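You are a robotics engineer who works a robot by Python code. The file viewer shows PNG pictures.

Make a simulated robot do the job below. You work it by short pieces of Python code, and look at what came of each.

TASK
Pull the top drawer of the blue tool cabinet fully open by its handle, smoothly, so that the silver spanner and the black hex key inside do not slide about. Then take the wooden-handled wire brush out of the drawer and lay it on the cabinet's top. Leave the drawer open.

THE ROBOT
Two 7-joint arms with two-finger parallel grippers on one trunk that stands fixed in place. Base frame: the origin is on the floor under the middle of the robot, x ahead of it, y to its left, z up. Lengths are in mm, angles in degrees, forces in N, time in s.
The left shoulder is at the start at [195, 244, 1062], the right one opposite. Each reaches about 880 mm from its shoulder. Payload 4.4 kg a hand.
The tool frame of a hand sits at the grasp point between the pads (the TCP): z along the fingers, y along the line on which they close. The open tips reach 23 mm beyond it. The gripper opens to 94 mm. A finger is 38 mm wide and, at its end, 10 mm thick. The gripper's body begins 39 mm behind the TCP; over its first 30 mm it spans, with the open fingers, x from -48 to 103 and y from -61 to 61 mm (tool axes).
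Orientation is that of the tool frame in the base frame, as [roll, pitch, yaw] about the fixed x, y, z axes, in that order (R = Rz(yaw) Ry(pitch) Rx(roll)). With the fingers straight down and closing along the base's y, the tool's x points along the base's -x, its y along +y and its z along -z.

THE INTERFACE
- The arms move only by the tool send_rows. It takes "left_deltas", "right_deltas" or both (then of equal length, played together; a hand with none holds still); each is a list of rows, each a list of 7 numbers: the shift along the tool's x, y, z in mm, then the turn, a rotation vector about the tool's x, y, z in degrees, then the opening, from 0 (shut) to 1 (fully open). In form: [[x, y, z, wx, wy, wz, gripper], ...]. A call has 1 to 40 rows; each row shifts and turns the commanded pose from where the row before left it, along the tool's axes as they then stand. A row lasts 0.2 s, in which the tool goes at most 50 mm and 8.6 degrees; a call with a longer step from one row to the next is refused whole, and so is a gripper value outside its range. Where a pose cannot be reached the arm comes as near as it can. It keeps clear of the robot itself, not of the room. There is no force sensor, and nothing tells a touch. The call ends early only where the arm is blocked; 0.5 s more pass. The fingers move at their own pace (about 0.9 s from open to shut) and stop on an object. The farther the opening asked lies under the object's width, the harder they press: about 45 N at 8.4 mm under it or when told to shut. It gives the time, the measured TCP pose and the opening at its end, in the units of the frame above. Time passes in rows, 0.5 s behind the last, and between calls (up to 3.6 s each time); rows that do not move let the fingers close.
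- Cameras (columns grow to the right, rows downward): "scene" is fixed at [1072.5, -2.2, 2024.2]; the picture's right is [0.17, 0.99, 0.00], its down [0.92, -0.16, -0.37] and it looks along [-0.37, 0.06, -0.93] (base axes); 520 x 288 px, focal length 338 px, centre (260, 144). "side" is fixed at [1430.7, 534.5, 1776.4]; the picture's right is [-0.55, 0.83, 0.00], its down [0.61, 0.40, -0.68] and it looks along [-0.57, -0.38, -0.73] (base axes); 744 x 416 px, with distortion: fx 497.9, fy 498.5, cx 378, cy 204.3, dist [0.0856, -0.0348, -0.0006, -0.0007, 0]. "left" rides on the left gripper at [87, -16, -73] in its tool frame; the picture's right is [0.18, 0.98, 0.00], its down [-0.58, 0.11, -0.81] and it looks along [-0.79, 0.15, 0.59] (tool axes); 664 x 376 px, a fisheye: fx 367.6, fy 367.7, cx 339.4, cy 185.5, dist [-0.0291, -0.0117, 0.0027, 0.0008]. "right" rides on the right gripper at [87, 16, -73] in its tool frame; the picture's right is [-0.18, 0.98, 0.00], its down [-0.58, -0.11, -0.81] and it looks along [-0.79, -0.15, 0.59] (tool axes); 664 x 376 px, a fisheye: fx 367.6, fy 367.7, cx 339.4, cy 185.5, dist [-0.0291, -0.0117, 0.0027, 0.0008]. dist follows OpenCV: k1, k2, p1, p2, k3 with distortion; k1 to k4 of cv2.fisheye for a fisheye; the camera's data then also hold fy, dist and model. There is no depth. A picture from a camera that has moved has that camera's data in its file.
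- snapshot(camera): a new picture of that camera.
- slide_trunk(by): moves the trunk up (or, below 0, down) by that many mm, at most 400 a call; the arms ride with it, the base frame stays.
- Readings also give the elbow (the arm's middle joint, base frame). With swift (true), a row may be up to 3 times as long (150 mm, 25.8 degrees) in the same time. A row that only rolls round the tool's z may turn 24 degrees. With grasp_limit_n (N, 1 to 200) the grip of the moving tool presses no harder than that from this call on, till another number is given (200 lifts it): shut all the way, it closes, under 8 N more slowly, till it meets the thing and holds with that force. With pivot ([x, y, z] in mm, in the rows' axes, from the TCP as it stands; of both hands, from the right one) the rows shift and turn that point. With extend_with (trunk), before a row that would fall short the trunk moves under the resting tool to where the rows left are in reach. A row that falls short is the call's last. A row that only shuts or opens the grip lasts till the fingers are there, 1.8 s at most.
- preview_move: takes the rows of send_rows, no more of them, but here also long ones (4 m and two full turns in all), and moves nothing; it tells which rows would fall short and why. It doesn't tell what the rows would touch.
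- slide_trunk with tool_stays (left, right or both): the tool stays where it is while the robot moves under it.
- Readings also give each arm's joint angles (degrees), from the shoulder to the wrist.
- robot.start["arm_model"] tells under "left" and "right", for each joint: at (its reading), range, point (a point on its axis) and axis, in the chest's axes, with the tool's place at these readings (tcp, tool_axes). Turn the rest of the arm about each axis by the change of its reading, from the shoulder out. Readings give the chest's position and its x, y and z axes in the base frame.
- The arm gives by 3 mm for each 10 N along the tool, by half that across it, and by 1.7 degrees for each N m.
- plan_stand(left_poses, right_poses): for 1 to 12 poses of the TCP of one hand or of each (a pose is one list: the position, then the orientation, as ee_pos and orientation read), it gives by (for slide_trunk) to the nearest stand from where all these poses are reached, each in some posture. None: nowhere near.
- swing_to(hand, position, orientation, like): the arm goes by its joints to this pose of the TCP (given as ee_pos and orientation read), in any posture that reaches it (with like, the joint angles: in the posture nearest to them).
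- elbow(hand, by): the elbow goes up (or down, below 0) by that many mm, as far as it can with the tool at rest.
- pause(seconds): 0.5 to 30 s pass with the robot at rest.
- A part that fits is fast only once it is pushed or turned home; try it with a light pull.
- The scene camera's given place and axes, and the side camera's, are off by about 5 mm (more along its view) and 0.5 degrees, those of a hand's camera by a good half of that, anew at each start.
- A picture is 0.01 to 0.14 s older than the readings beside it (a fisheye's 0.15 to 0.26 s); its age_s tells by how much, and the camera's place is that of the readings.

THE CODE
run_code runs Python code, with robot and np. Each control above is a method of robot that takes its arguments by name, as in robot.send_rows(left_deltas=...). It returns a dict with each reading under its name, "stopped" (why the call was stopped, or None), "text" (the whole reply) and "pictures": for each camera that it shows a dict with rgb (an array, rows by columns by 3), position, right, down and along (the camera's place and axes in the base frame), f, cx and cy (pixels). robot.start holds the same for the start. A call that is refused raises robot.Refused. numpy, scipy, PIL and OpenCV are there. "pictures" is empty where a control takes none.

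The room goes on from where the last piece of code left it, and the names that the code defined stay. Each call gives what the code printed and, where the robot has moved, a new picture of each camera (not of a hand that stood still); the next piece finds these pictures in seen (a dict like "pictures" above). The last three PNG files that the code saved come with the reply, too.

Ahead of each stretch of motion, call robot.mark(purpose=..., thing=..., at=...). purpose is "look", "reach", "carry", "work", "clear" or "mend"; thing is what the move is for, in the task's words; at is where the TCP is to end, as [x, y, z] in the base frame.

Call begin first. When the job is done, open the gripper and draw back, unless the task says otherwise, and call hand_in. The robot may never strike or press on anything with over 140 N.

Request:
begin()

```text
The code runs in /workdir/runs/start0.
clock: 0.0
left_ee_pos: [369.4, 383.1, 1130.3]
left_orientation: [179.9, 0.0, 180.0]
left_gripper_width: 94.2
left_joint angles: [-29.0, 88.6, 112.5, 137.7, 133.2, -115.2, 53.7]
left_elbow: [168.8, 615.2, 1125.6]
right_ee_pos: [457.7, 36.2, 1177.4]
right_orientation: [180.0, 0.1, 179.9]
right_gripper_width: 93.9
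right_joint angles: [137.9, 34.7, -43.1, 115.1, -59.9, 115.2, -58.1]
right_elbow: [594.6, -235.3, 1175.4]
trunk travel left (down, up): [-75.0, 313.0]
chest position: [185.1, -0.2, 1065.4]
chest axes: [[0.8014, -0.0002, -0.5981], [0.0002, 1.0, 0.0], [0.5981, -0.0001, 0.8014]]
at 0 s; pictures: scene, right, left, side
```

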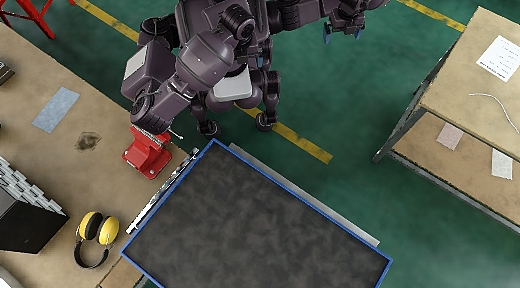

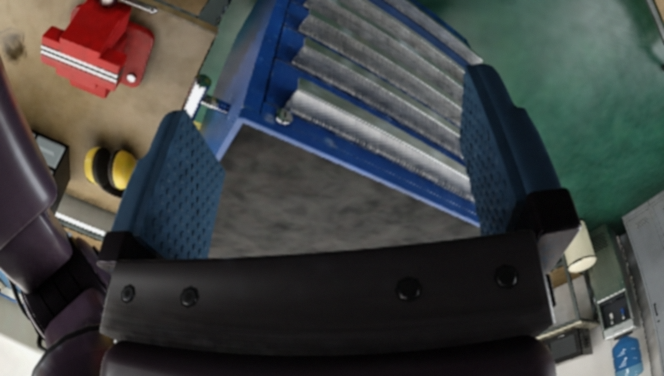

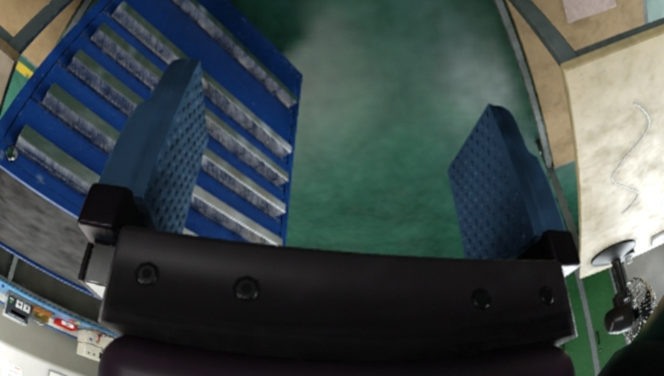

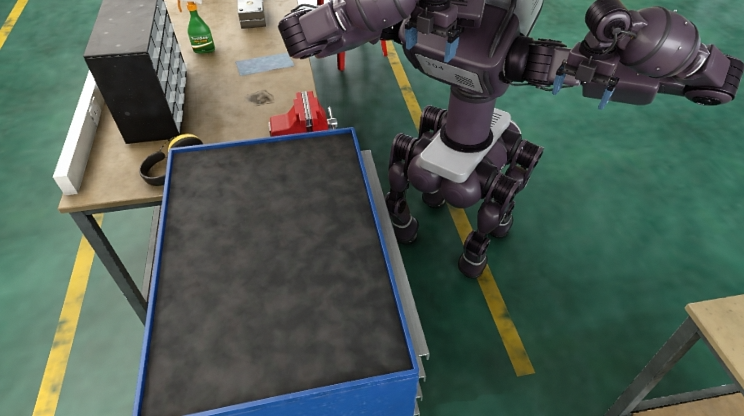

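```python
import cv2, json
from PIL import Image
S=robot.start
print(S.keys())
for k,v in S['pictures'].items():
    print(k,{a:(b if a!='rgb' else b.shape) for a,b in v.items()})
print(S['arm_model'])
print(S['text'])
def up(p,name,sc=3,box=None):
    im=Image.fromarray(np.asarray(p['rgb']).astype(np.uint8))
    if box: im=im.crop(box)
    im=im.resize((int(im.width*sc),int(im.height*sc)),Image.BICUBIC); im.save(name)
P0=S['pictures']
up(P0['scene'],'a.png',3);up(P0['side'],'b.png',2.2);up(P0['right'],'c.png',2.4)
```

```text
dict_keys(['stopped', 'text', 'clock', 'left_ee_pos', 'left_orientation', 'left_gripper_width', 'left_joint angles', 'left_elbow', 'right_ee_pos', 'right_orientation', 'right_gripper_width', 'right_joint angles', 'right_elbow', 'trunk travel left (down, up)', 'chest position', 'chest axes', 'pictures', 'arm_model'])
scene {'position': array([1072.5,   -2.2, 2024.2]), 'right': array([0.1679, 0.9858, 0.    ]), 'down': array([ 0.9157, -0.1559, -0.3704]), 'along': array([-0.3652,  0.0622, -0.9289]), 'f': 338.2, 'cx': 260.0, 'cy': 144.0, 'age_s': 0.108, 'rgb': (288, 520, 3)}
right {'position': array([ 370.5,   52.5, 1252. ]), 'right': array([1.850e-01, 9.827e-01, 4.000e-04]), 'down': array([ 0.5816, -0.1099,  0.806 ]), 'along': array([ 0.7921, -0.1489, -0.592 ]), 'f': 367.6, 'cx': 339.4, 'cy': 185.5, 'fy': 367.7, 'dist': array([-0.0291, -0.0117,  0.0027,  0.0008]), 'model': 'fisheye', 'age_s': 0.224, 'rgb': (376, 664, 3)}
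left {'position': array([ 284.6,  365.8, 1202.5]), 'right': array([-1.844e-01,  9.828e-01, -1.000e-04]), 'down': array([0.5812, 0.1092, 0.8064]), 'along': array([ 0.7926,  0.1487, -0.5913]), 'f': 367.6, 'cx': 339.4, 'cy': 185.5, 'fy': 367.7, 'dist': array([-0.0291, -0.0117,  0.0027,  0.0008]), 'model': 'fisheye', 'age_s': 0.192, 'rgb': (376, 664, 3)}
side {'position': array([1430.7,  534.5, 1776.4]), 'right': array([-0.5542,  0.8324,  0.    ]), 'down': array([ 0.6077,  0.4046, -0.6833]), 'along': array([-0.5688, -0.3787, -0.7301]), 'f': 497.9, 'cx': 378.0, 'cy': 204.3, 'fy': 498.5, 'dist': array([ 0.0856, -0.0348, -0.0006, -0.0007,  0.    ]), 'model': 'radial', 'age_s': 0.105, 'rgb': (416, 744, 3)}
{'left': {'at': [-29.02, 88.58, 112.53, 137.65, 133.23, -115.17, 53.72], 'range': [[-66.0, 170.0], [-23.0, 147.0], [-147.0, 147.0], [2.0, 144.0], [-164.0, 164.0], [-115.0, 115.0], [-172.0, 172.0]], 'point': [[20.0, 170.8, 0.0], [9.4, 244.0, 2.6], [-8.0, 354.9, 4.1], [-45.7, 613.8, 39.3], [-27.6, 554.2, 136.0], [13.5, 382.7, 291.3], [46.4, 382.7, 247.2]], 'axis': [[0.0, -0.9553, -0.2955], [0.8745, 0.1433, -0.4634], [0.1548, -0.9879, -0.0135], [0.9839, 0.1554, -0.0885], [-0.1747, 0.7298, -0.6609], [-0.6462, -0.5915, -0.4823], [-0.5981, -0.0001, 0.8014]], 'slides': [False, False, False, False, False, False, False], 'tcp': [110.4, 382.7, 161.5], 'tool_axes': [[-0.8014, 0.0003, -0.5981], [0.0002, 1.0, 0.0002], [0.5981, 0.0001, -0.8014]]}, 'right': {'at': [137.89, 34.65, -43.15, 115.15, -59.88, 115.16, -58.1], 'range': [[-66.0, 170.0], [-23.0, 147.0], [-147.0, 147.0], [2.0, 144.0], [-164.0, 164.0], [-115.0, 115.0], [-172.0, 172.0]], 'point': [[20.0, -170.8, 0.0], [34.7, -233.5, 36.4], [106.5, -242.2, 122.3], [261.4, -236.8, 336.0], [203.8, -143.1, 369.7], [54.1, 37.6, 382.7], [87.0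, 37.6, 338.6]], 'axis': [[0.0, -0.9553, 0.2955], [0.7418, -0.1982, -0.6407], [0.6397, -0.0776, 0.7647], [-0.6541, -0.5774, 0.4887], [-0.6372, 0.7687, 0.0553], [-0.6808, -0.5278, -0.5079], [0.5979, 0.0002, -0.8015]], 'slides': [False, False, False, False, False, False, False], 'tcp': [150.9, 37.6, 252.8], 'tool_axes': [[-0.8015, 0.0007, -0.5979], [0.0005, 1.0, 0.0006], [0.5979, 0.0002, -0.8015]]}}
clock: 0.0
left_ee_pos: [369.4, 383.1, 1130.3]
left_orientation: [179.9, 0.0, 180.0]
left_gripper_width: 94.2
left_joint angles: [-29.0, 88.6, 112.5, 137.7, 133.2, -115.2, 53.7]
left_elbow: [168.8, 615.2, 1125.6]
right_ee_pos: [457.7, 36.2, 1177.4]
right_orientation: [180.0, 0.1, 179.9]
right_gripper_width: 93.9
right_joint angles: [137.9, 34.7, -43.1, 115.1, -59.9, 115.2, -58.1]
right_elbow: [594.6, -235.3, 1175.4]
trunk travel left (down, up): [-75.0, 313.0]
chest position: [185.1, -0.2, 1065.4]
chest axes: [[0.8014, -0.0002, -0.5981], [0.0002, 1.0, 0.0], [0.5981, -0.0001, 0.8014]]
at 0 s; pictures: a.png, b.png, c.png
```

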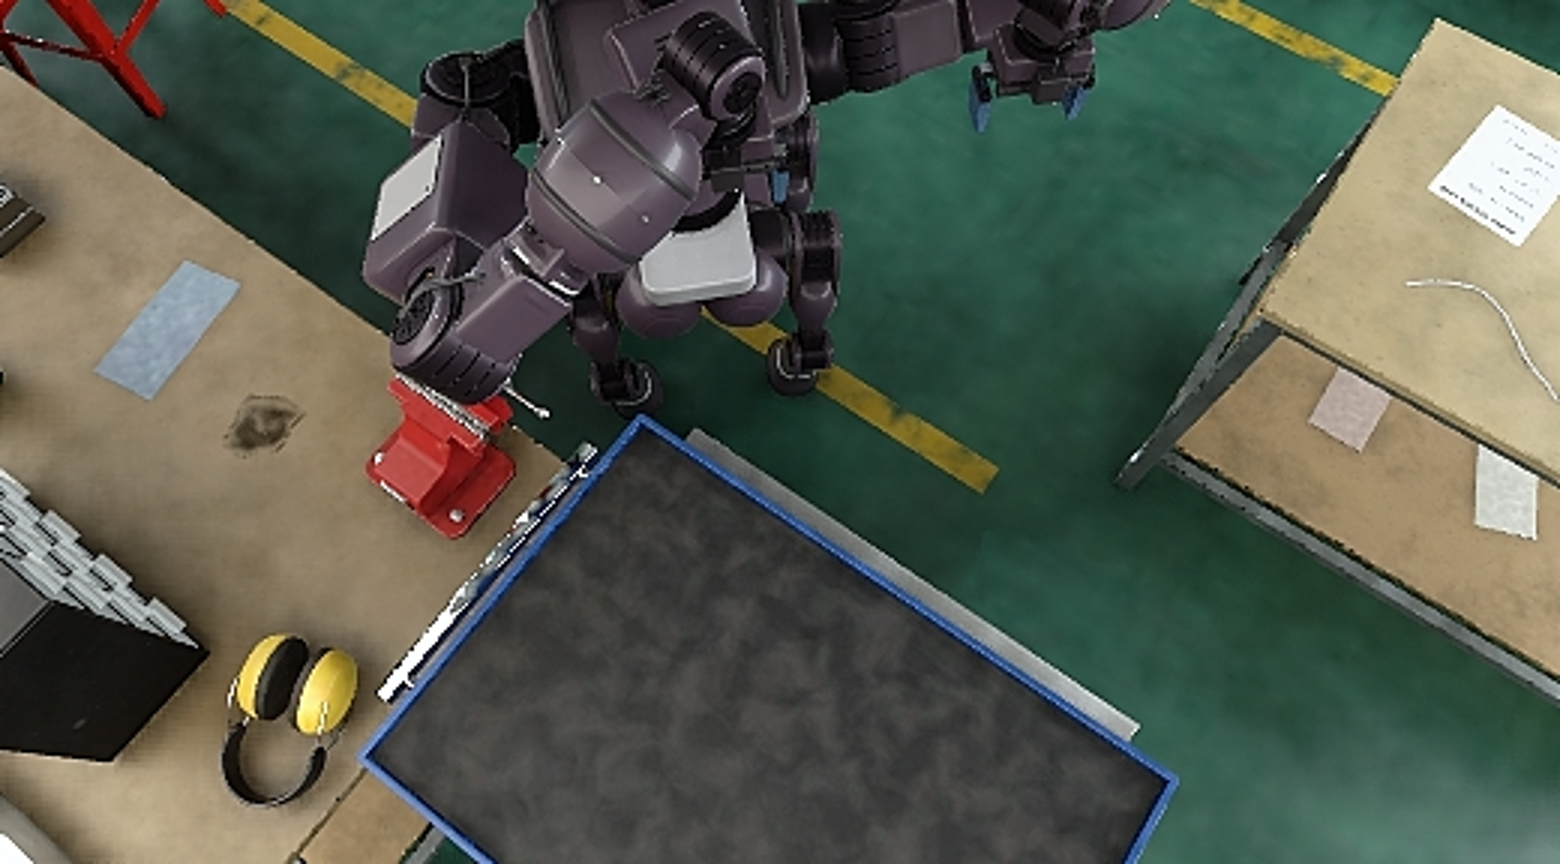

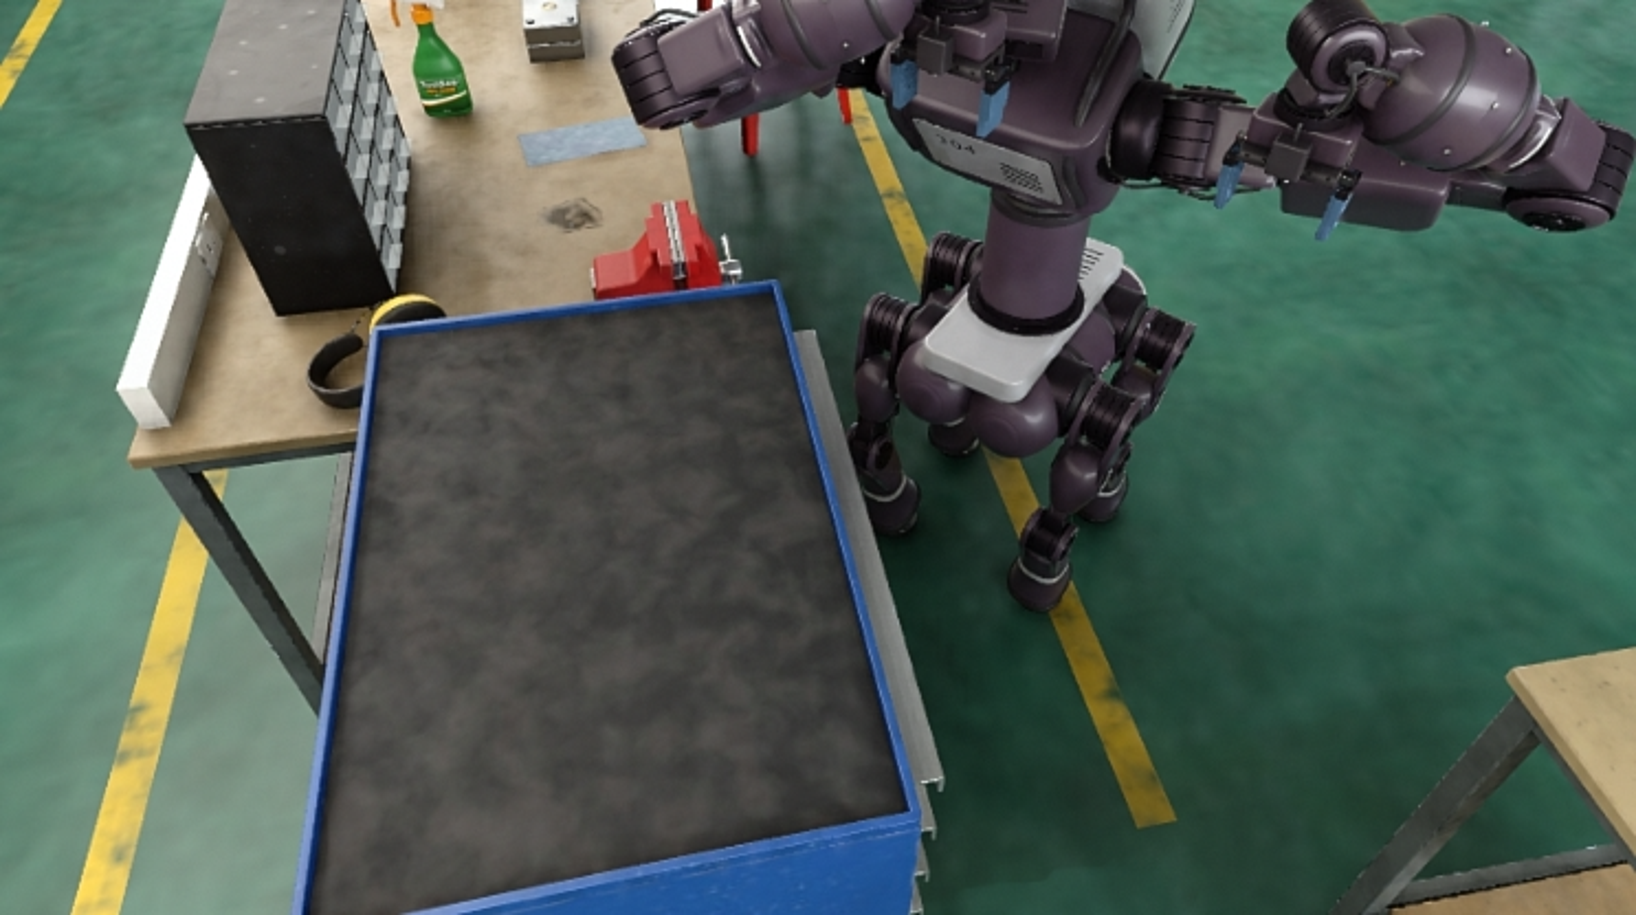

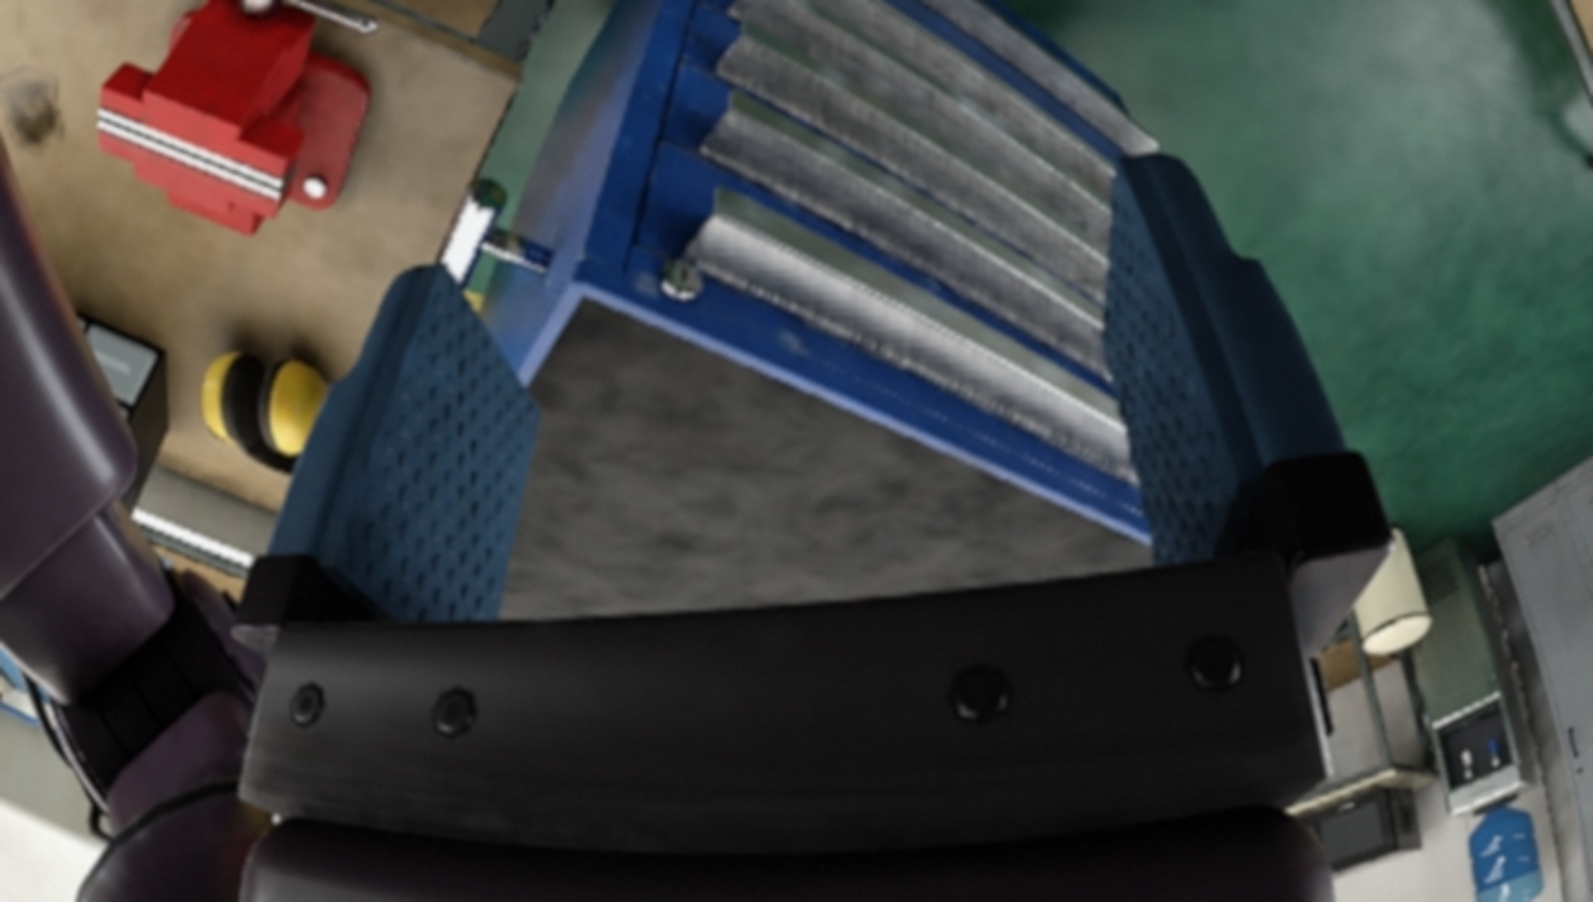

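```python
from scipy.spatial.transform import Rotation as Rot
from scipy.optimize import least_squares
def Kof(p): return np.array([[p['f'],0,p['cx']],[0,p.get('fy',p['f']),p['cy']],[0,0,1.]])
def Rof(p): return np.array([p['right'],p['down'],p['along']],float)
def ray(p,u,v):
    K=Kof(p); pt=np.array([[[u,v]]],float)
    m=p.get('model')
    if m=='fisheye':
        xd=np.array([(u-p['cx'])/p['f'],(v-p['cy'])/p['fy']]); td=np.linalg.norm(xd); k=p['dist']; t=td
        for _ in range(30):
            t=td/(1+k[0]*t**2+k[1]*t**4+k[2]*t**6+k[3]*t**8)
        d=np.r_[np.sin(t)*xd/max(td,1e-9),np.cos(t)]
    elif m=='radial':
        n=cv2.undistortPoints(pt,K,np.array(p['dist']))[0,0]; d=np.r_[n,1]
    else:
        d=np.array([(u-p['cx'])/p['f'],(v-p['cy'])/p['f'],1])
    d=Rof(p).T@d
    return np.array(p['position'],float),d/np.linalg.norm(d)
def proj(p,X):
    X=np.atleast_2d(np.array(X,float)); c=(X-np.array(p['position']))@Rof(p).T
    m=p.get('model')
    if m=='fisheye':
        r=np.linalg.norm(c[:,:2],axis=1); t=np.arctan2(r,c[:,2]); k=p['dist']
        td=t*(1+k[0]*t**2+k[1]*t**4+k[2]*t**6+k[3]*t**8)
        xy=c[:,:2]/np.maximum(r,1e-9)[:,None]*td[:,None]
        return np.c_[xy[:,0]*p['f']+p['cx'],xy[:,1]*p['fy']+p['cy']]
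    if m=='radial':
        return cv2.projectPoints(c,np.zeros(3),np.zeros(3),Kof(p),np.array(p['dist']))[0][:,0]
    return np.c_[c[:,0]/c[:,2]*p['f']+p['cx'],c[:,1]/c[:,2]*p['f']+p['cy']]
def tri(*obs):
    A=np.zeros((3,3));b=np.zeros(3);rs=[]
    for p,u,v in obs:
        o,d=ray(p,u,v);M=np.eye(3)-np.outer(d,d);A+=M;b+=M@o;rs.append((o,M))
    X=np.linalg.solve(A,b)
    return X.round(1),[round(float(np.linalg.norm(M@(X-o))),1) for o,M in rs]
def onz(p,u,v,z):
    o,d=ray(p,u,v);return (o+d*(z-o[2])/d[2]).round(1)
from PIL import ImageDraw
def crop(p,box,sc,pts=None,lines=None,grid=10,gam=1.0):
    arr=np.asarray(p['rgb']).astype(float)
    arr=(255*(arr/255)**gam).astype(np.uint8)
    im=Image.fromarray(arr).crop(box)
    im=im.resize((im.width*sc,im.height*sc),Image.BICUBIC)
    d=ImageDraw.Draw(im)
    f=lambda u,v:((u-box[0]+.5)*sc,(v-box[1]+.5)*sc)
    if grid:
        for u in range((box[0]//grid+1)*grid,box[2],grid):
            x=f(u,0)[0]; d.line([x,0,x,6],fill=(255,255,0)); d.text((x-8,7),str(u),fill=(255,255,0))
        for v in range((box[1]//grid+1)*grid,box[3],grid):
            y=f(0,v)[1]; d.line([0,y,6,y],fill=(255,255,0)); d.text((8,y-5),str(v),fill=(255,255,0))
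    if pts is not None:
        for u,v in proj(p,pts):
            x,y=f(u,v); d.ellipse([x-3,y-3,x+3,y+3],outline=(255,0,0))
    if lines is not None:
        for a,b in lines:
            q=proj(p,np.linspace(a,b,30)); d.line([f(*w) for w in q],fill=(255,0,0))
    return im
def cat(ims,name):
    W=sum(i.width for i in ims);H=max(i.height for i in ims)
    o=Image.new('RGB',(W,H));x=0
    for i in ims:o.paste(i,(x,0));x+=i.width
    o.save(name)
cat([crop(P0['side'],(390,330,450,416),10),crop(P0['side'],(335,115,395,175),10)],'a.png')
cat([crop(P0['scene'],(200,125,260,175),12),crop(P0['scene'],(350,220,410,280),12)],'b.png')
cat([crop(P0['right'],(225,50,345,160),7,gam=.8),crop(P0['left'],(0,60,120,220),6,gam=.7)],'c.png')
```

```text
at 0 s; pictures: a.png, b.png, c.png
```

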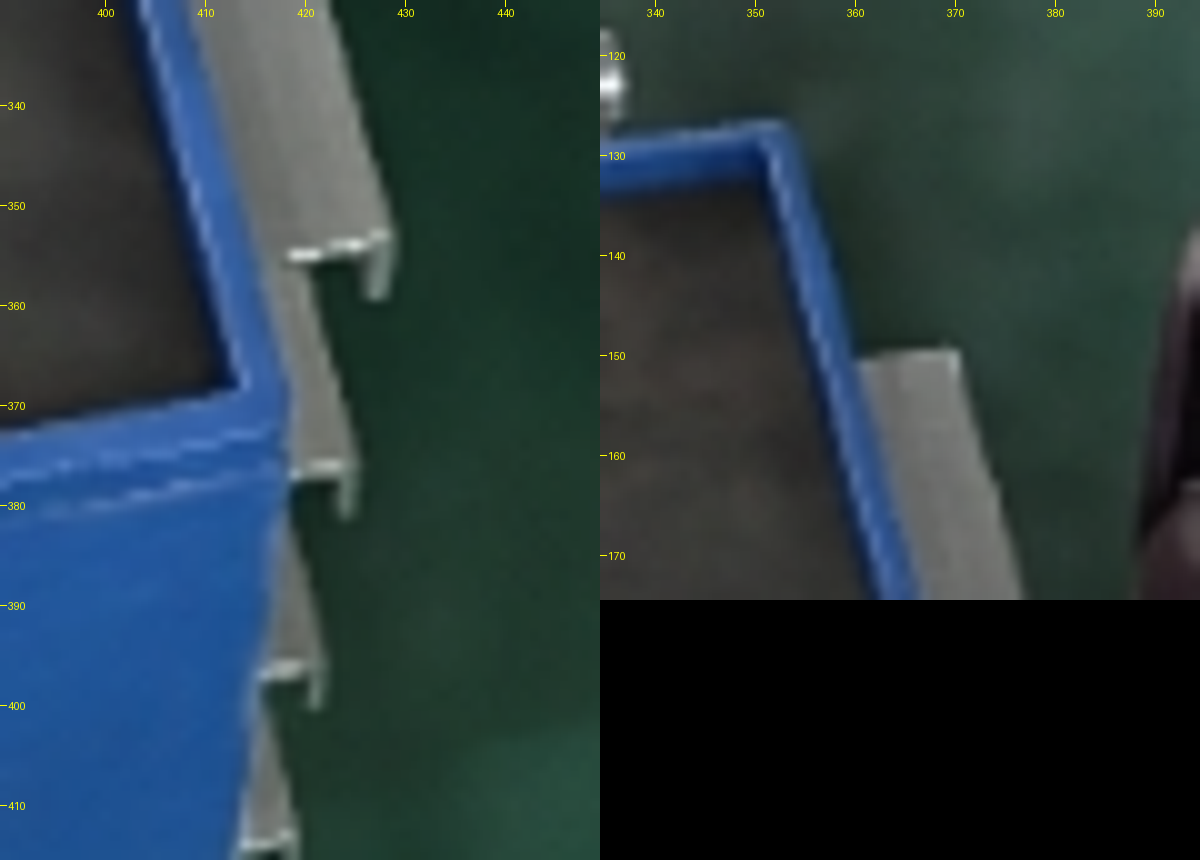

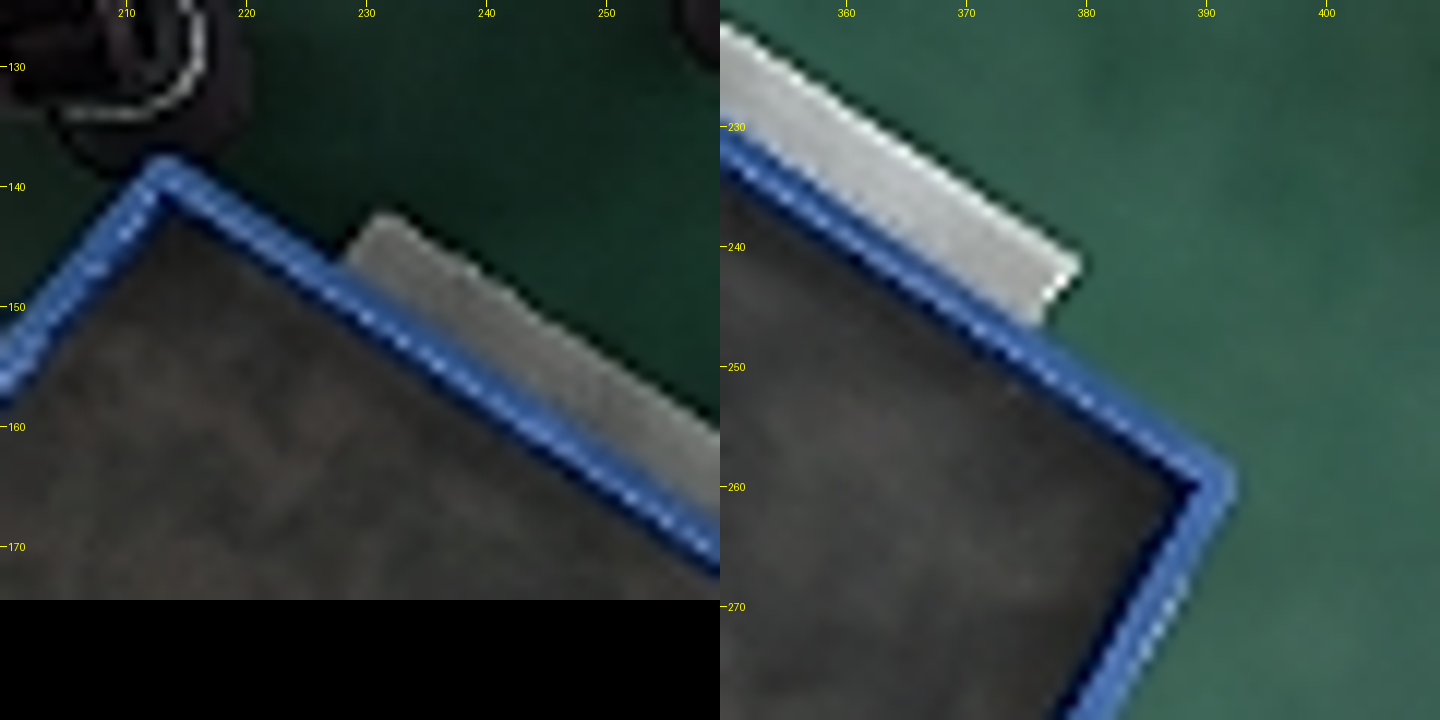

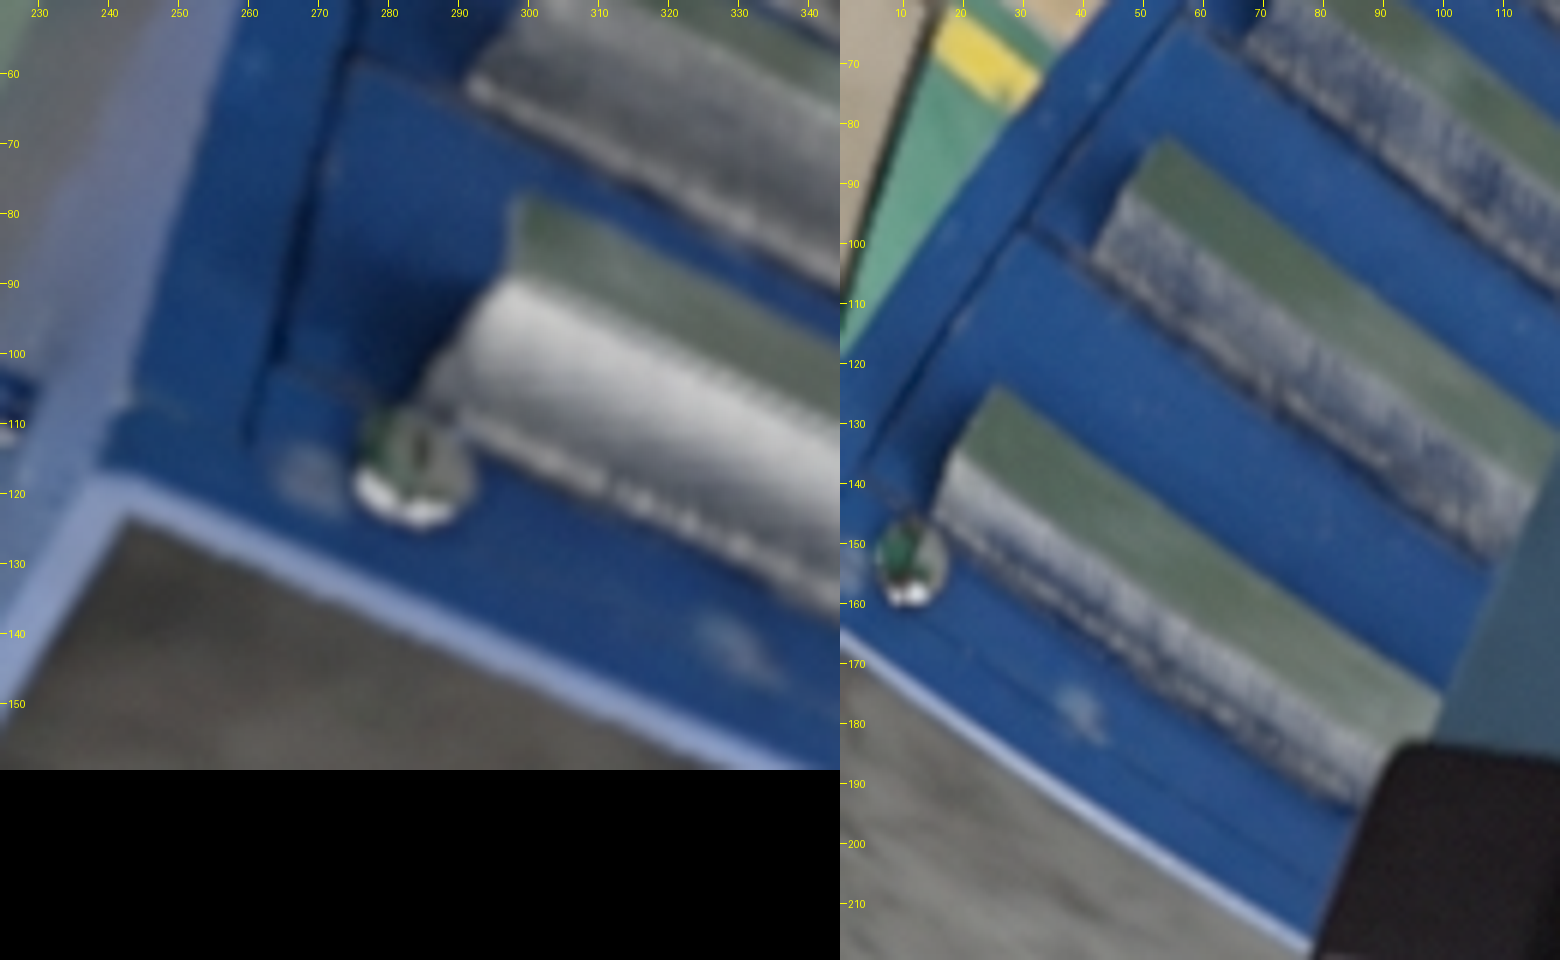

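```python
sc,sd,rr,ll=P0['scene'],P0['side'],P0['right'],P0['left']
print('cab corner A (front right)',tri((sc,213.2,137),(sd,353.3,126.5),(rr,238.5,117)))
print('cab corner A',tri((sc,213.2,137),(sd,353.3,126.5)))
print('cab corner B',tri((sc,393,259),(sd,418.3,372)))
print('cab corner C',tri((sc,120,252.5),(sd,168.5,148)))
print('handle end A top outer',tri((sc,231.3,141.8),(sd,370.5,149.3),(rr,297.5,89),(ll,18.7,134.5)))
print('handle end A top outer',tri((rr,297.5,89),(ll,18.7,134.5)))
print('handle end A top outer',tri((sc,231.3,141.8),(sd,370.5,149.3)))
print('handle end A lip bottom',tri((rr,298,77),(ll,26,123.3)))
print('handle end B top outer',tri((sc,379.7,241.3),(sd,429,352.5)))
print('lock',tri((rr,284,115),(ll,11.5,152)))
print('2nd handle top outer',tri((rr,298.5,52),(ll,47.5,91)))
print('drawer corner lower',tri((rr,274.5,57.5),(ll,30.5,97)))
up(P0['left'],'c.png',2.4)
```

```text
cab corner A (front right) (array([605.6, -91.3, 970.6]), [7.9, 2.5, 9.0])
cab corner A (array([611. , -84.6, 975.2]), [2.7, 2.7])
cab corner B (array([1086.7,  388.9,  979.6]), [2.8, 2.8])
cab corner C (array([ 934.5, -397.6,  981.6]), [2.6, 2.6])
handle end A top outer (array([614.4, -34.2, 928.9]), [8.2, 4.2, 6.6, 5.6])
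handle end A top outer (array([613.9, -40.9, 929.8]), [0.3, 0.3])
handle end A top outer (array([619.2, -27.3, 931.2]), [1.6, 1.6])
handle end A lip bottom (array([615.8, -42.6, 905. ]), [0.3, 0.3])
handle end B top outer (array([1029.7,  379.2,  942. ]), [1.9, 1.9])
lock (array([635.6, -61.2, 946. ]), [0.0, 0.0])
2nd handle top outer (array([628.1, -53.6, 823.4]), [2.4, 2.4])
drawer corner lower (array([621.6, -82.3, 841.4]), [0.4, 0.4])
at 0 s; pictures: c.png
```

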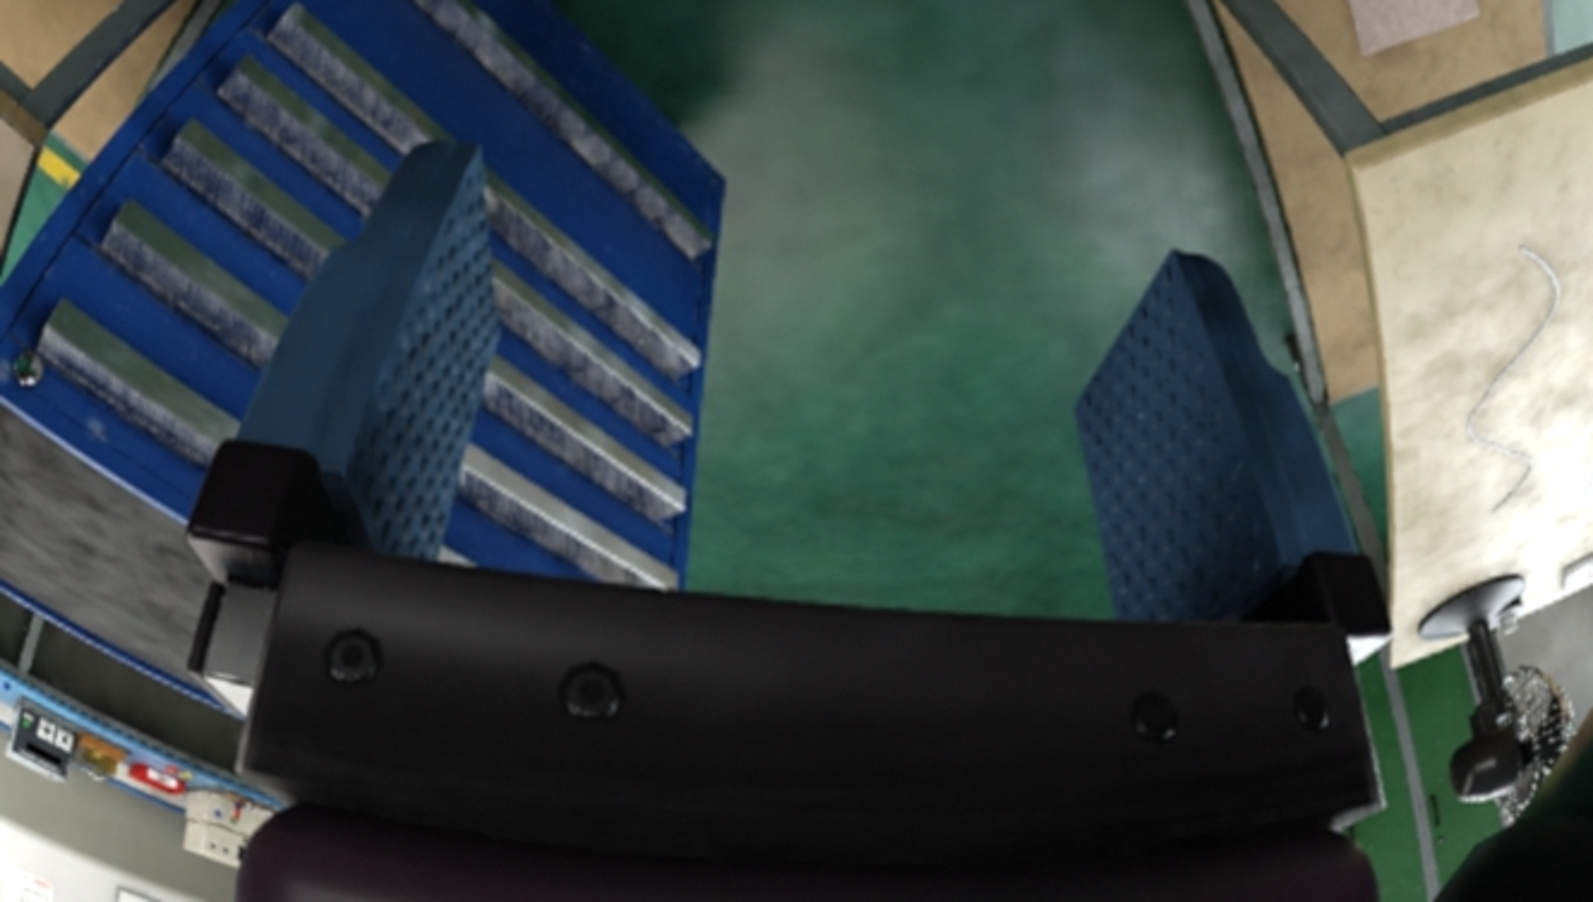

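```python
def Rm(o): return Rot.from_euler('xyz',o,degrees=True).as_matrix()
def Eu(R): return Rot.from_matrix(R).as_euler('xyz',degrees=True)
ang=np.radians(45.0)
t=np.array([np.cos(ang),np.sin(ang),0]); n=np.array([-np.sin(ang),np.cos(ang),0]); Z=np.array([0,0,1.])
H=np.array([821,170,919.])
R2=np.c_[-t,-Z,-n]; R1=np.c_[t,Z,-n]
print(np.linalg.det(R2),np.linalg.det(R1),Eu(R2),Eu(R1))
def rows_from(poses,p0,R0):
    rows=[];p,R=np.array(p0,float),R0
    for q,Q,g in poses:
        rows.append([*(R.T@(q-p)),*Rot.from_matrix(R.T@Q).as_rotvec(degrees=True),float(g)]); p,R=np.array(q,float),Q
    return [[float(x) for x in r] for r in rows]
pL=np.array(S['left_ee_pos']);RL=Rm(S['left_orientation'])
for Rg in (R2,R1):
    poses=[(H+n*90,Rg,.7),(H,Rg,.7),(H+n*200,Rg,.7),(H+n*300,Rg,.7),(H+n*400,Rg,.7),(H+n*460,Rg,.7)]
    r=robot.preview_move(left_deltas=rows_from(poses,pL,RL)); print(r['text']); print({k:v for k,v in r.items() if k!='text'})
    print(robot.plan_stand(left_poses=[[*p,*Eu(R)] for p,R,g in poses])['text'])
```

```text
1.0 1.0 [ -90.    0. -135.] [90.  0. 45.]
left hand would fall short: row 1 (row 1: joint 5 at its end (1 is at the shoulder); short by 123.0 mm and 26.0 degrees; another posture of the arm reaches the last pose; with extend_with the robot looks for a place from which the rows are in reach)
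{'stopped': None, 'left hand would fall short': 'row 1 (row 1: joint 5 at its end (1 is at the shoulder); short by 123.0 mm and 26.0 degrees; another posture of the arm reaches the last pose; with extend_with the robot looks for a place from which the rows are in reach)', 'pictures': {}}
by: 0.0
left hand would fall short: row 1, 2, 3, 4, 5, 6 (row 1: joint 4 at its end (1 is at the shoulder); short by 380.0 mm and 122.0 degrees; another posture of the arm reaches the last pose; with extend_with the robot looks for a place from which the rows are in reach)
{'stopped': None, 'left hand would fall short': 'row 1, 2, 3, 4, 5, 6 (row 1: joint 4 at its end (1 is at the shoulder); short by 380.0 mm and 122.0 degrees; another posture of the arm reaches the last pose; with extend_with the robot looks for a place from which the rows are in reach)', 'pictures': {}}
by: 0.0
at 0 s; pictures: scene, side
```

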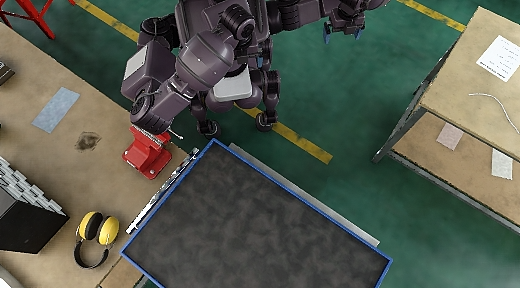

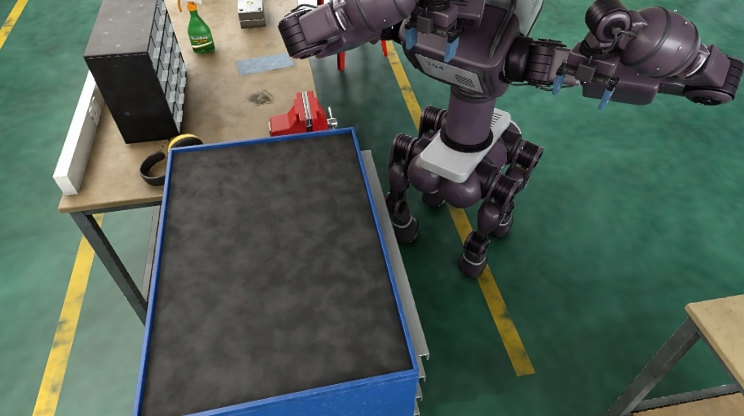

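```python
AM=S['arm_model']
def chest(r): return np.array(r['chest position'],float),np.array(r['chest axes'],float).T
CH=chest(S)
def fk(hand,q,ch=None,allp=False):
    m=AM[hand]; ch=ch or CH
    R=np.eye(3);p=np.zeros(3);pts=[]
    for i in range(7):
        a=np.array(m['axis'][i]);a=a/np.linalg.norm(a);c=np.array(m['point'][i])
        pts.append(R@c+p)
        Ri=Rot.from_rotvec(a*np.radians(q[i]-m['at'][i])).as_matrix()
        p=R@(c-Ri@c)+p; R=R@Ri
    T=R@np.array(m['tcp'])+p; Rt=R@np.array(m['tool_axes']).T
    T=ch[0]+ch[1]@T; Rt=ch[1]@Rt
    if allp: return T,Rt,np.array([ch[0]+ch[1]@x for x in pts])
    return T,Rt
print(fk('left',S['left_joint angles'],allp=True))
def ik(hand,p,R,q0,ch=None,w=0.02):
    rg=np.array(AM[hand]['range']);q0=np.clip(np.array(q0,float),rg[:,0]+.01,rg[:,1]-.01)
    def f(q):
        T,Rt=fk(hand,q,ch)
        return np.r_[T-p,Rot.from_matrix(Rt@R.T).as_rotvec(degrees=True)*5,w*(q-q0)]
    s=least_squares(f,q0,bounds=(rg[:,0],rg[:,1]))
    return s.x,np.linalg.norm(s.fun[:6])
rng=np.random.default_rng(0)
np.set_printoptions(suppress=True,precision=1,linewidth=160)
rg=np.array(AM['left']['range'])
for nm,Rg in (('R2',R2),('R1',R1)):
    sols=[]
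    for k in range(30):
        q,e=ik('left',H+n*90,Rg,rng.uniform(rg[:,0],rg[:,1]))
        if e<1: sols.append(q)
    sols.sort(key=lambda q:np.abs(q-np.array(S['left_joint angles'])).max())
    print(nm)
    for q in sols: print(q,fk('left',q,allp=True)[2][3])
```

```text
(array([ 370.18970801,  382.39813732, 1128.57632892]), array([[-9.99964401e-01,  1.52275571e-03, -2.95648272e-04],
       [ 1.56253879e-03,  9.99997935e-01,  1.43058599e-03],
       [ 2.97885723e-04,  1.41026822e-03, -9.99964451e-01]]), array([[ 201.16216   ,  170.596     , 1053.438     ],
       [ 194.24026359,  243.7989521 , 1061.85467011],
       [ 181.2557321 ,  354.70641576, 1073.4695819 ],
       [ 172.24792526,  613.61221759, 1124.23599257],
       [ 244.54754561,  553.88818621, 1190.83923603],
       [ 370.21533629,  382.18263641, 1290.55378644],
       [ 370.18891448,  382.25585602, 1235.5346135 ]]))
R2
[ 52.2  22.2  19.6 112.1  72.9 -57.   51.1] [360.9 343.9 716.6]
[ 65.2  -1.   41.8 112.8  59.9 -83.5  38.9] [403.9 186.9 725.7]
[ 70.7  -6.4  49.6 113.1  55.4 -90.5  34.5] [420.4 146.7 744.7]
[ 53.7  72.7 -22.8 112.2 123.5  -2.6  36. ] [369.4 561.9 921.1]
[ 54.6  74.  -24.6 112.3 156.4  -1.6   3.9] [371.3 564.1 928.9]
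[ 54.7  74.1 -24.8 112.3 164.   -1.5  -3.5] [371.6 564.4 930.1]
[ 54.8  74.3 -25.  112.3 -11.5   1.4 172. ] [371.8 564.6 930.8]
[-56.7 131.7  65.1 105.3  94.8  36.3  87.7] [ 428.1  529.7 1122.3]
[-43.3 135.1  48.  105.8  99.   42.9  88.9] [ 442.3  510.6 1151. ]
[-26.7 147.   22.1 106.6 -72.7 -58.1 -86.5] [ 474.3  449.5 1204.9]
[105.1  89.9 -93.1 113.7 -85.5 -29.4 -99. ] [ 425.5  558.4 1089.2]
[ 94.7  89.7 -80.3 113.7 -86.7 -25.5 -99.6] [ 416.9  564.5 1069.2]
[-66.  130.5  76.3 105.1 -88.  -32.6 -92.6] [ 420.1  538.2 1105.3]
[  84.6   88.6  -67.7  113.5  -88.1  -21.4 -100. ] [ 408.4  569.3 1047.7]
[  54.5   73.9  -24.5  112.3  -27.7    1.6 -172. ] [371.2 564.  928.4]
[  47.7   52.7   -2.8  111.9  -93.8   24.3 -119.8] [350.8 502.6 812.8]
[  47.7   46.5    1.9  111.9  -96.7   30.9 -121.1] [349.1 476.4 786. ]
[  47.9   42.5    4.8  111.9  -98.4   35.2 -122.1] [349.  457.6 770.3]
[ 127.6   87.2 -121.4  113.3   97.3   38.7   82.8] [ 447.2  537.6 1134.1]
[  54.8   15.5   24.9  112.3 -110.3   64.3 -131.8] [369.8 301.1 710.1]
[  56.5   11.9   28.1  112.4 -112.2   68.3 -133.5] [375.6 277.  709.3]
[ 145.8   78.9 -147.   112.5  101.8   51.    85.8] [ 477.6  497.3 1185.2]
[ 104.4  -17.6   92.2  113.7 -150.2  114.9 -172. ] [499.   33.8 889.4]
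[  55.3   74.8  -25.9  112.3 -164.    -1.5  -35.1] [372.7 565.5 934.5]
[  55.3   74.8  -25.9  112.3 -164.    -1.5  -35.1] [372.7 565.5 934.5]
[  55.3   74.8  -25.9  112.3 -164.    -1.5  -35.1] [372.7 565.5 934.5]
R1
[ 55.3  74.9 -26.  112.3  18.    1.5 -37.1] [372.8 565.6 934.9]
[ 56.1  75.8 -27.5 112.3  49.1   2.2 -67.4] [374.4 567.  941.1]
[ 58.   77.8 -30.8 112.5  71.6   4.2 -88.7] [377.8 569.5 953.8]
[ 54.6  74.  -24.6 112.3 -24.2   1.6   4.5] [371.4 564.1 928.9]
[  49.1   62.   -10.7  111.9   91.7  -14.3 -119.2] [356.9 535.6 859.4]
[-26.7 147.   22.1 106.6 107.3  58.1 -86.5] [ 474.3  449.5 1204.9]
[  48.    41.7    5.4  111.9   81.3  -36.1 -122.4] [349.1 453.5 767.3]
[  48.6   37.2    8.6  111.9   79.4  -40.9 -123.7] [350.1 430.5 751.9]
[  57.3   10.3   29.6  112.4   66.9  -70.2 -134.3] [378.6 266.  709.7]
[ 50.3  66.1 -14.8 112.  -84.5   9.8  59.6] [360.9 547.1 881.7]
[ 91.   89.4 -75.7 113.6 -87.1 -24.   80.2] [ 413.8  566.4 1061.6]
[ 88.7  89.2 -72.8 113.6 -87.5 -23.1  80.2] [ 411.9  567.5 1056.8]
[ 121.4   88.5 -113.5  113.5  -83.6  -35.8   82.2] [ 440.4  544.9 1120.9]
[ 47.6  50.3  -0.9 111.8 -94.9  26.9  59.7] [349.9 492.9 802.1]
[ 143.3   80.8 -143.1  112.6  -79.1  -48.7   85.1] [ 471.8  506.  1176.4]
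[  96.2  -17.2   82.1  113.7 -143.5  110.7   15. ] [481.9  48.3 851.3]
[  55.5   75.1  -26.4  112.3 -151.3   -1.7  132.4] [373.3 566.  936.5]
at 0 s; pictures: none, as the robot has not moved
```

```python
q0=np.array(S['left_joint angles'])
for qs in ([53.7,72.7,-22.8,112.2,123.5,-2.6,36],[49,62,-10.7,112,92,-14,61],[-43.3,135.1,48,105.8,99,42.9,88.9],[84.6,88.6,-67.7,113.5,92,21.4,80]):
    q=np.array(qs,float);print('---')
    for s in (90,45,0,50,100,150,200,250,300,350,400,450):
        q,e=ik('left',H+n*s,R2,q,w=0.05); 
        if s in(90,0,200,300,400,450):print(s,q,round(e,1),fk('left',q,allp=True)[2][3])
    print('path')
    for a in np.linspace(0,1,7):
        T,Rt,pts=fk('left',q0+(np.array(qs)-q0)*a,allp=True);print(T,Rt[:,2].round(2)*100,pts[3])
```

```text
---
90 [ 53.7  72.7 -22.8 112.2 123.5  -2.6  36. ] 0.0 [369.4 561.9 921. ]
0 [ 64.3  56.  -22.5 102.2  77.3 -13.8  72.7] 0.0 [431.2 486.3 856.1]
200 [ 28.6  57.3  12.2 119.4 107.9 -25.6  43.5] 0.0 [251.9 547.7 832.1]
300 [ 15.4  49.5  30.  122.1 118.5 -39.   33.7] 0.0 [165.4 534.1 814.9]
400 [  6.3  42.8  44.4 120.5 128.2 -52.9  26.6] 0.0 [ 97.7 513.9 812.4]
450 [  2.9  40.3  50.5 118.1 132.6 -59.9  23.8] 0.0 [ 71.7 505.1 815.6]
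path
[ 370.2  382.4 1128.6] [  -0.    0. -100.] [ 172.2  613.6 1124.2]
[ 430.2  365.1 1101.3] [  9. -38. -92.] [ 180.1  618.9 1081.1]
[ 498.9  350.4 1078. ] [ 22. -67. -71.] [ 199.3  619.9 1036.4]
[ 572.5  335.1 1051.1] [ 35. -82. -45.] [229.7 615.  994.3]
[ 644.9  312.6 1015. ] [ 48. -85. -23.] [270.1 603.5 958.7]
[708.8 278.  969.5] [ 60. -80.  -7.] [317.8 585.5 933.4]
[757.4 233.6 918.9] [ 71. -71.  -0.] [369.5 561.9 921.1]
---
90 [ 49.1  62.1 -10.9 111.9  91.8 -14.1  60.8] 0.0 [357.  535.9 860. ]
0 [ 62.6  52.1 -17.9 102.1  77.5 -18.1  69.1] 0.0 [426.8 472.4 835.8]
200 [ 29.2  55.2  13.2 119.4 105.5 -27.7  45. ] 0.0 [252.1 540.  821.8]
300 [ 16.3  48.2  30.6 122.1 116.7 -40.5  35. ] 0.0 [167.3 528.  807.3]
400 [  7.4  41.8  44.9 120.6 126.8 -54.1  27.8] 0.0 [100.8 509.2 805.9]
450 [  4.   39.5  51.  118.2 131.3 -60.9  24.8] 0.0 [ 75.1 501.1 809.4]
path
[ 370.2  382.4 1128.6] [  -0.    0. -100.] [ 172.2  613.6 1124.2]
[ 432.7  385.5 1101.7] [ 17. -31. -94.] [ 169.1  618.6 1076.1]
[ 503.2  391.8 1072.1] [ 36. -53. -77.] [ 180.   618.4 1022.7]
[ 577.2  390.  1035.6] [ 52. -65. -55.] [205.9 611.  968.9]
[649.5 367.3 993.6] [ 63. -70. -34.] [246.  594.9 920.5]
[712.7 315.1 952.5] [ 69. -70. -16.] [297.6 569.6 882.5]
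[757.2 233.9 919.8] [ 71. -71.   0.] [356.6 535.7 859.3]
---
90 [-43.3 135.1  48.  105.8  99.1  42.9  88.9] 0.0 [ 442.3  510.6 1151.1]
0 [-46.8 147.   54.2  94.2 104.9  40.5  89.8] 0.0 [ 495.8  453.  1137.4]
200 [-44.2 117.6  46.6 115.   83.2  40.7  94. ] 0.0 [ 348.   576.  1144.4]
300 [-47.7 101.4  47.7 118.7  62.2  40.4 107.1] 0.0 [ 247.1  608.1 1135.6]
400 [-57.2  89.3  51.8 117.6  45.5  48.6 119.1] 0.0 [ 165.6  608.8 1147.3]
450 [-61.2  84.8  52.1 115.4  40.2  55.  122.8] 0.0 [ 136.2  603.1 1157.5]
path
[ 370.2  382.4 1128.6] [  -0.    0. -100.] [ 172.2  613.6 1124.2]
[ 468.3  325.7 1109.6] [ 12. -31. -94.] [ 221.4  609.5 1143.4]
[ 563.2  279.1 1083.7] [ 27. -53. -81.] [ 270.4  599.3 1156.5]
[ 647.5  248.3 1047.4] [ 44. -64. -63.] [ 318.   583.6 1163.4]
[ 712.   233.3 1003.5] [ 60. -67. -44.] [ 363.2  563.  1164.5]
[749.5 229.8 958.6] [ 70. -68. -22.] [ 404.9  538.4 1160.2]
[757.2 233.1 919.1] [ 71. -71.   0.] [ 442.5  510.4 1151.1]
---
90 [ 84.6  88.6 -67.7 113.5  91.9  21.4  80. ] 0.0 [ 408.4  569.3 1047.8]
0 [ 92.2  75.9 -69.1 103.3 102.3  16.1  69.1] 0.0 [ 472.5  522.8 1013.6]
200 [ 80.  104.7 -74.2 121.5  78.4  33.8  93.8] 0.0 [ 333.3  595.1 1114.2]
300 [ 73.8 117.2 -80.2 124.2  67.9  48.1 102.5] 0.0 [ 276.6  593.  1171.5]
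400 [ 68.1 126.  -88.3 122.1  59.6  64.2 107.2] 0.0 [ 242.4  578.6 1214.8]
450 [ 65.7 128.6 -93.  119.4  56.3  72.4 108.4] 0.0 [ 233.7  572.1 1228.2]
path
[ 370.2  382.4 1128.6] [  -0.    0. -100.] [ 172.2  613.6 1124.2]
[ 457.2  352.7 1089.6] [ 14. -38. -92.] [ 202.9  619.3 1081.3]
[ 546.7  320.4 1055.5] [ 29. -62. -73.] [ 243.2  618.1 1047.3]
[ 628.6  287.  1020. ] [ 44. -73. -52.] [ 288.7  610.6 1026. ]
[694.1 256.3 982.2] [ 57. -75. -33.] [ 334.5  598.4 1019.1]
[737.5 235.6 946.3] [ 66. -73. -17.] [ 375.8  583.8 1026.7]
[757.4 233.7 918.6] [ 71. -71.  -0.] [ 408.4  569.2 1047.6]
at 0 s; pictures: none, as the robot has not moved
```

```python
def show(r):
    print({k:v for k,v in r.items() if k not in('text','pictures','chest axes')})
robot.mark(purpose='reach',thing='handle of the top drawer',at=[float(x) for x in H])
pre=H+n*80
r=robot.swing_to(hand='left',position=[float(x) for x in pre],orientation=[-90,0,-135],like=[49,58,-7,111,88,-18,62])
show(r)
```

```text
{'stopped': None, 'clock': 5.3, 'left_ee_pos': [764.5, 225.7, 920.5], 'left_orientation': [-90.1, 0.0, -135.0], 'left_gripper_width': 94.2, 'left_joint angles': [53.2, 67.4, -18.9, 111.2, 93.8, -7.6, 62.6], 'left_elbow': [371.1, 547.7, 892.7], 'right_ee_pos': [457.6, 37.4, 1178.7], 'right_orientation': [180.0, 0.1, -180.0], 'right_gripper_width': 93.9, 'right_joint angles': [137.7, 34.7, -43.2, 115.2, -59.9, 115.0, -58.2], 'right_elbow': [595.8, -238.7, 1175.1], 'trunk travel left (down, up)': [-75.0, 313.0], 'chest position': [184.9, -0.3, 1066.7]}
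at 5 s; pictures: scene, left, side
```

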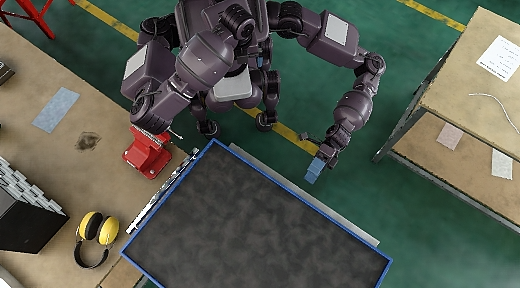

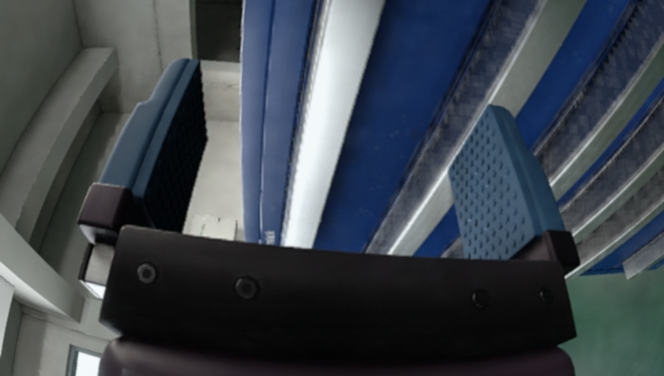

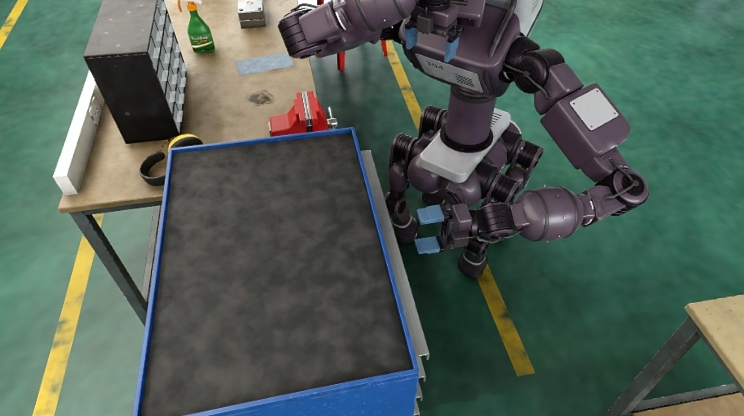

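```python
P1={k:v for k,v in seen.items()}
l1=P1['left']
print(l1['position'],l1['along'])
HA=np.array([615,-38,0.]);HB=np.array([1029,378,0.])
L=[(HA+Z*z,HB+Z*z) for z in (931,906,843,818)]
crop(l1,(220,0,520,260),5,lines=L,grid=20).save('a.png')
pl=np.array(r['left_ee_pos']);Rl=Rm(r['left_orientation'])
tips=[pl+Rl@np.array([x,y,23]) for x in(-19,19) for y in(-47,47,-57,57)]
cat([crop(P1['scene'],(290,140,345,205),12,pts=tips),crop(P1['side'],(375,190,465,270),9,pts=tips)],'b.png')
```

```text
[652.3 216.8 936.3] [ 1.   0.1 -0.2]
at 5 s; pictures: a.png, b.png
```

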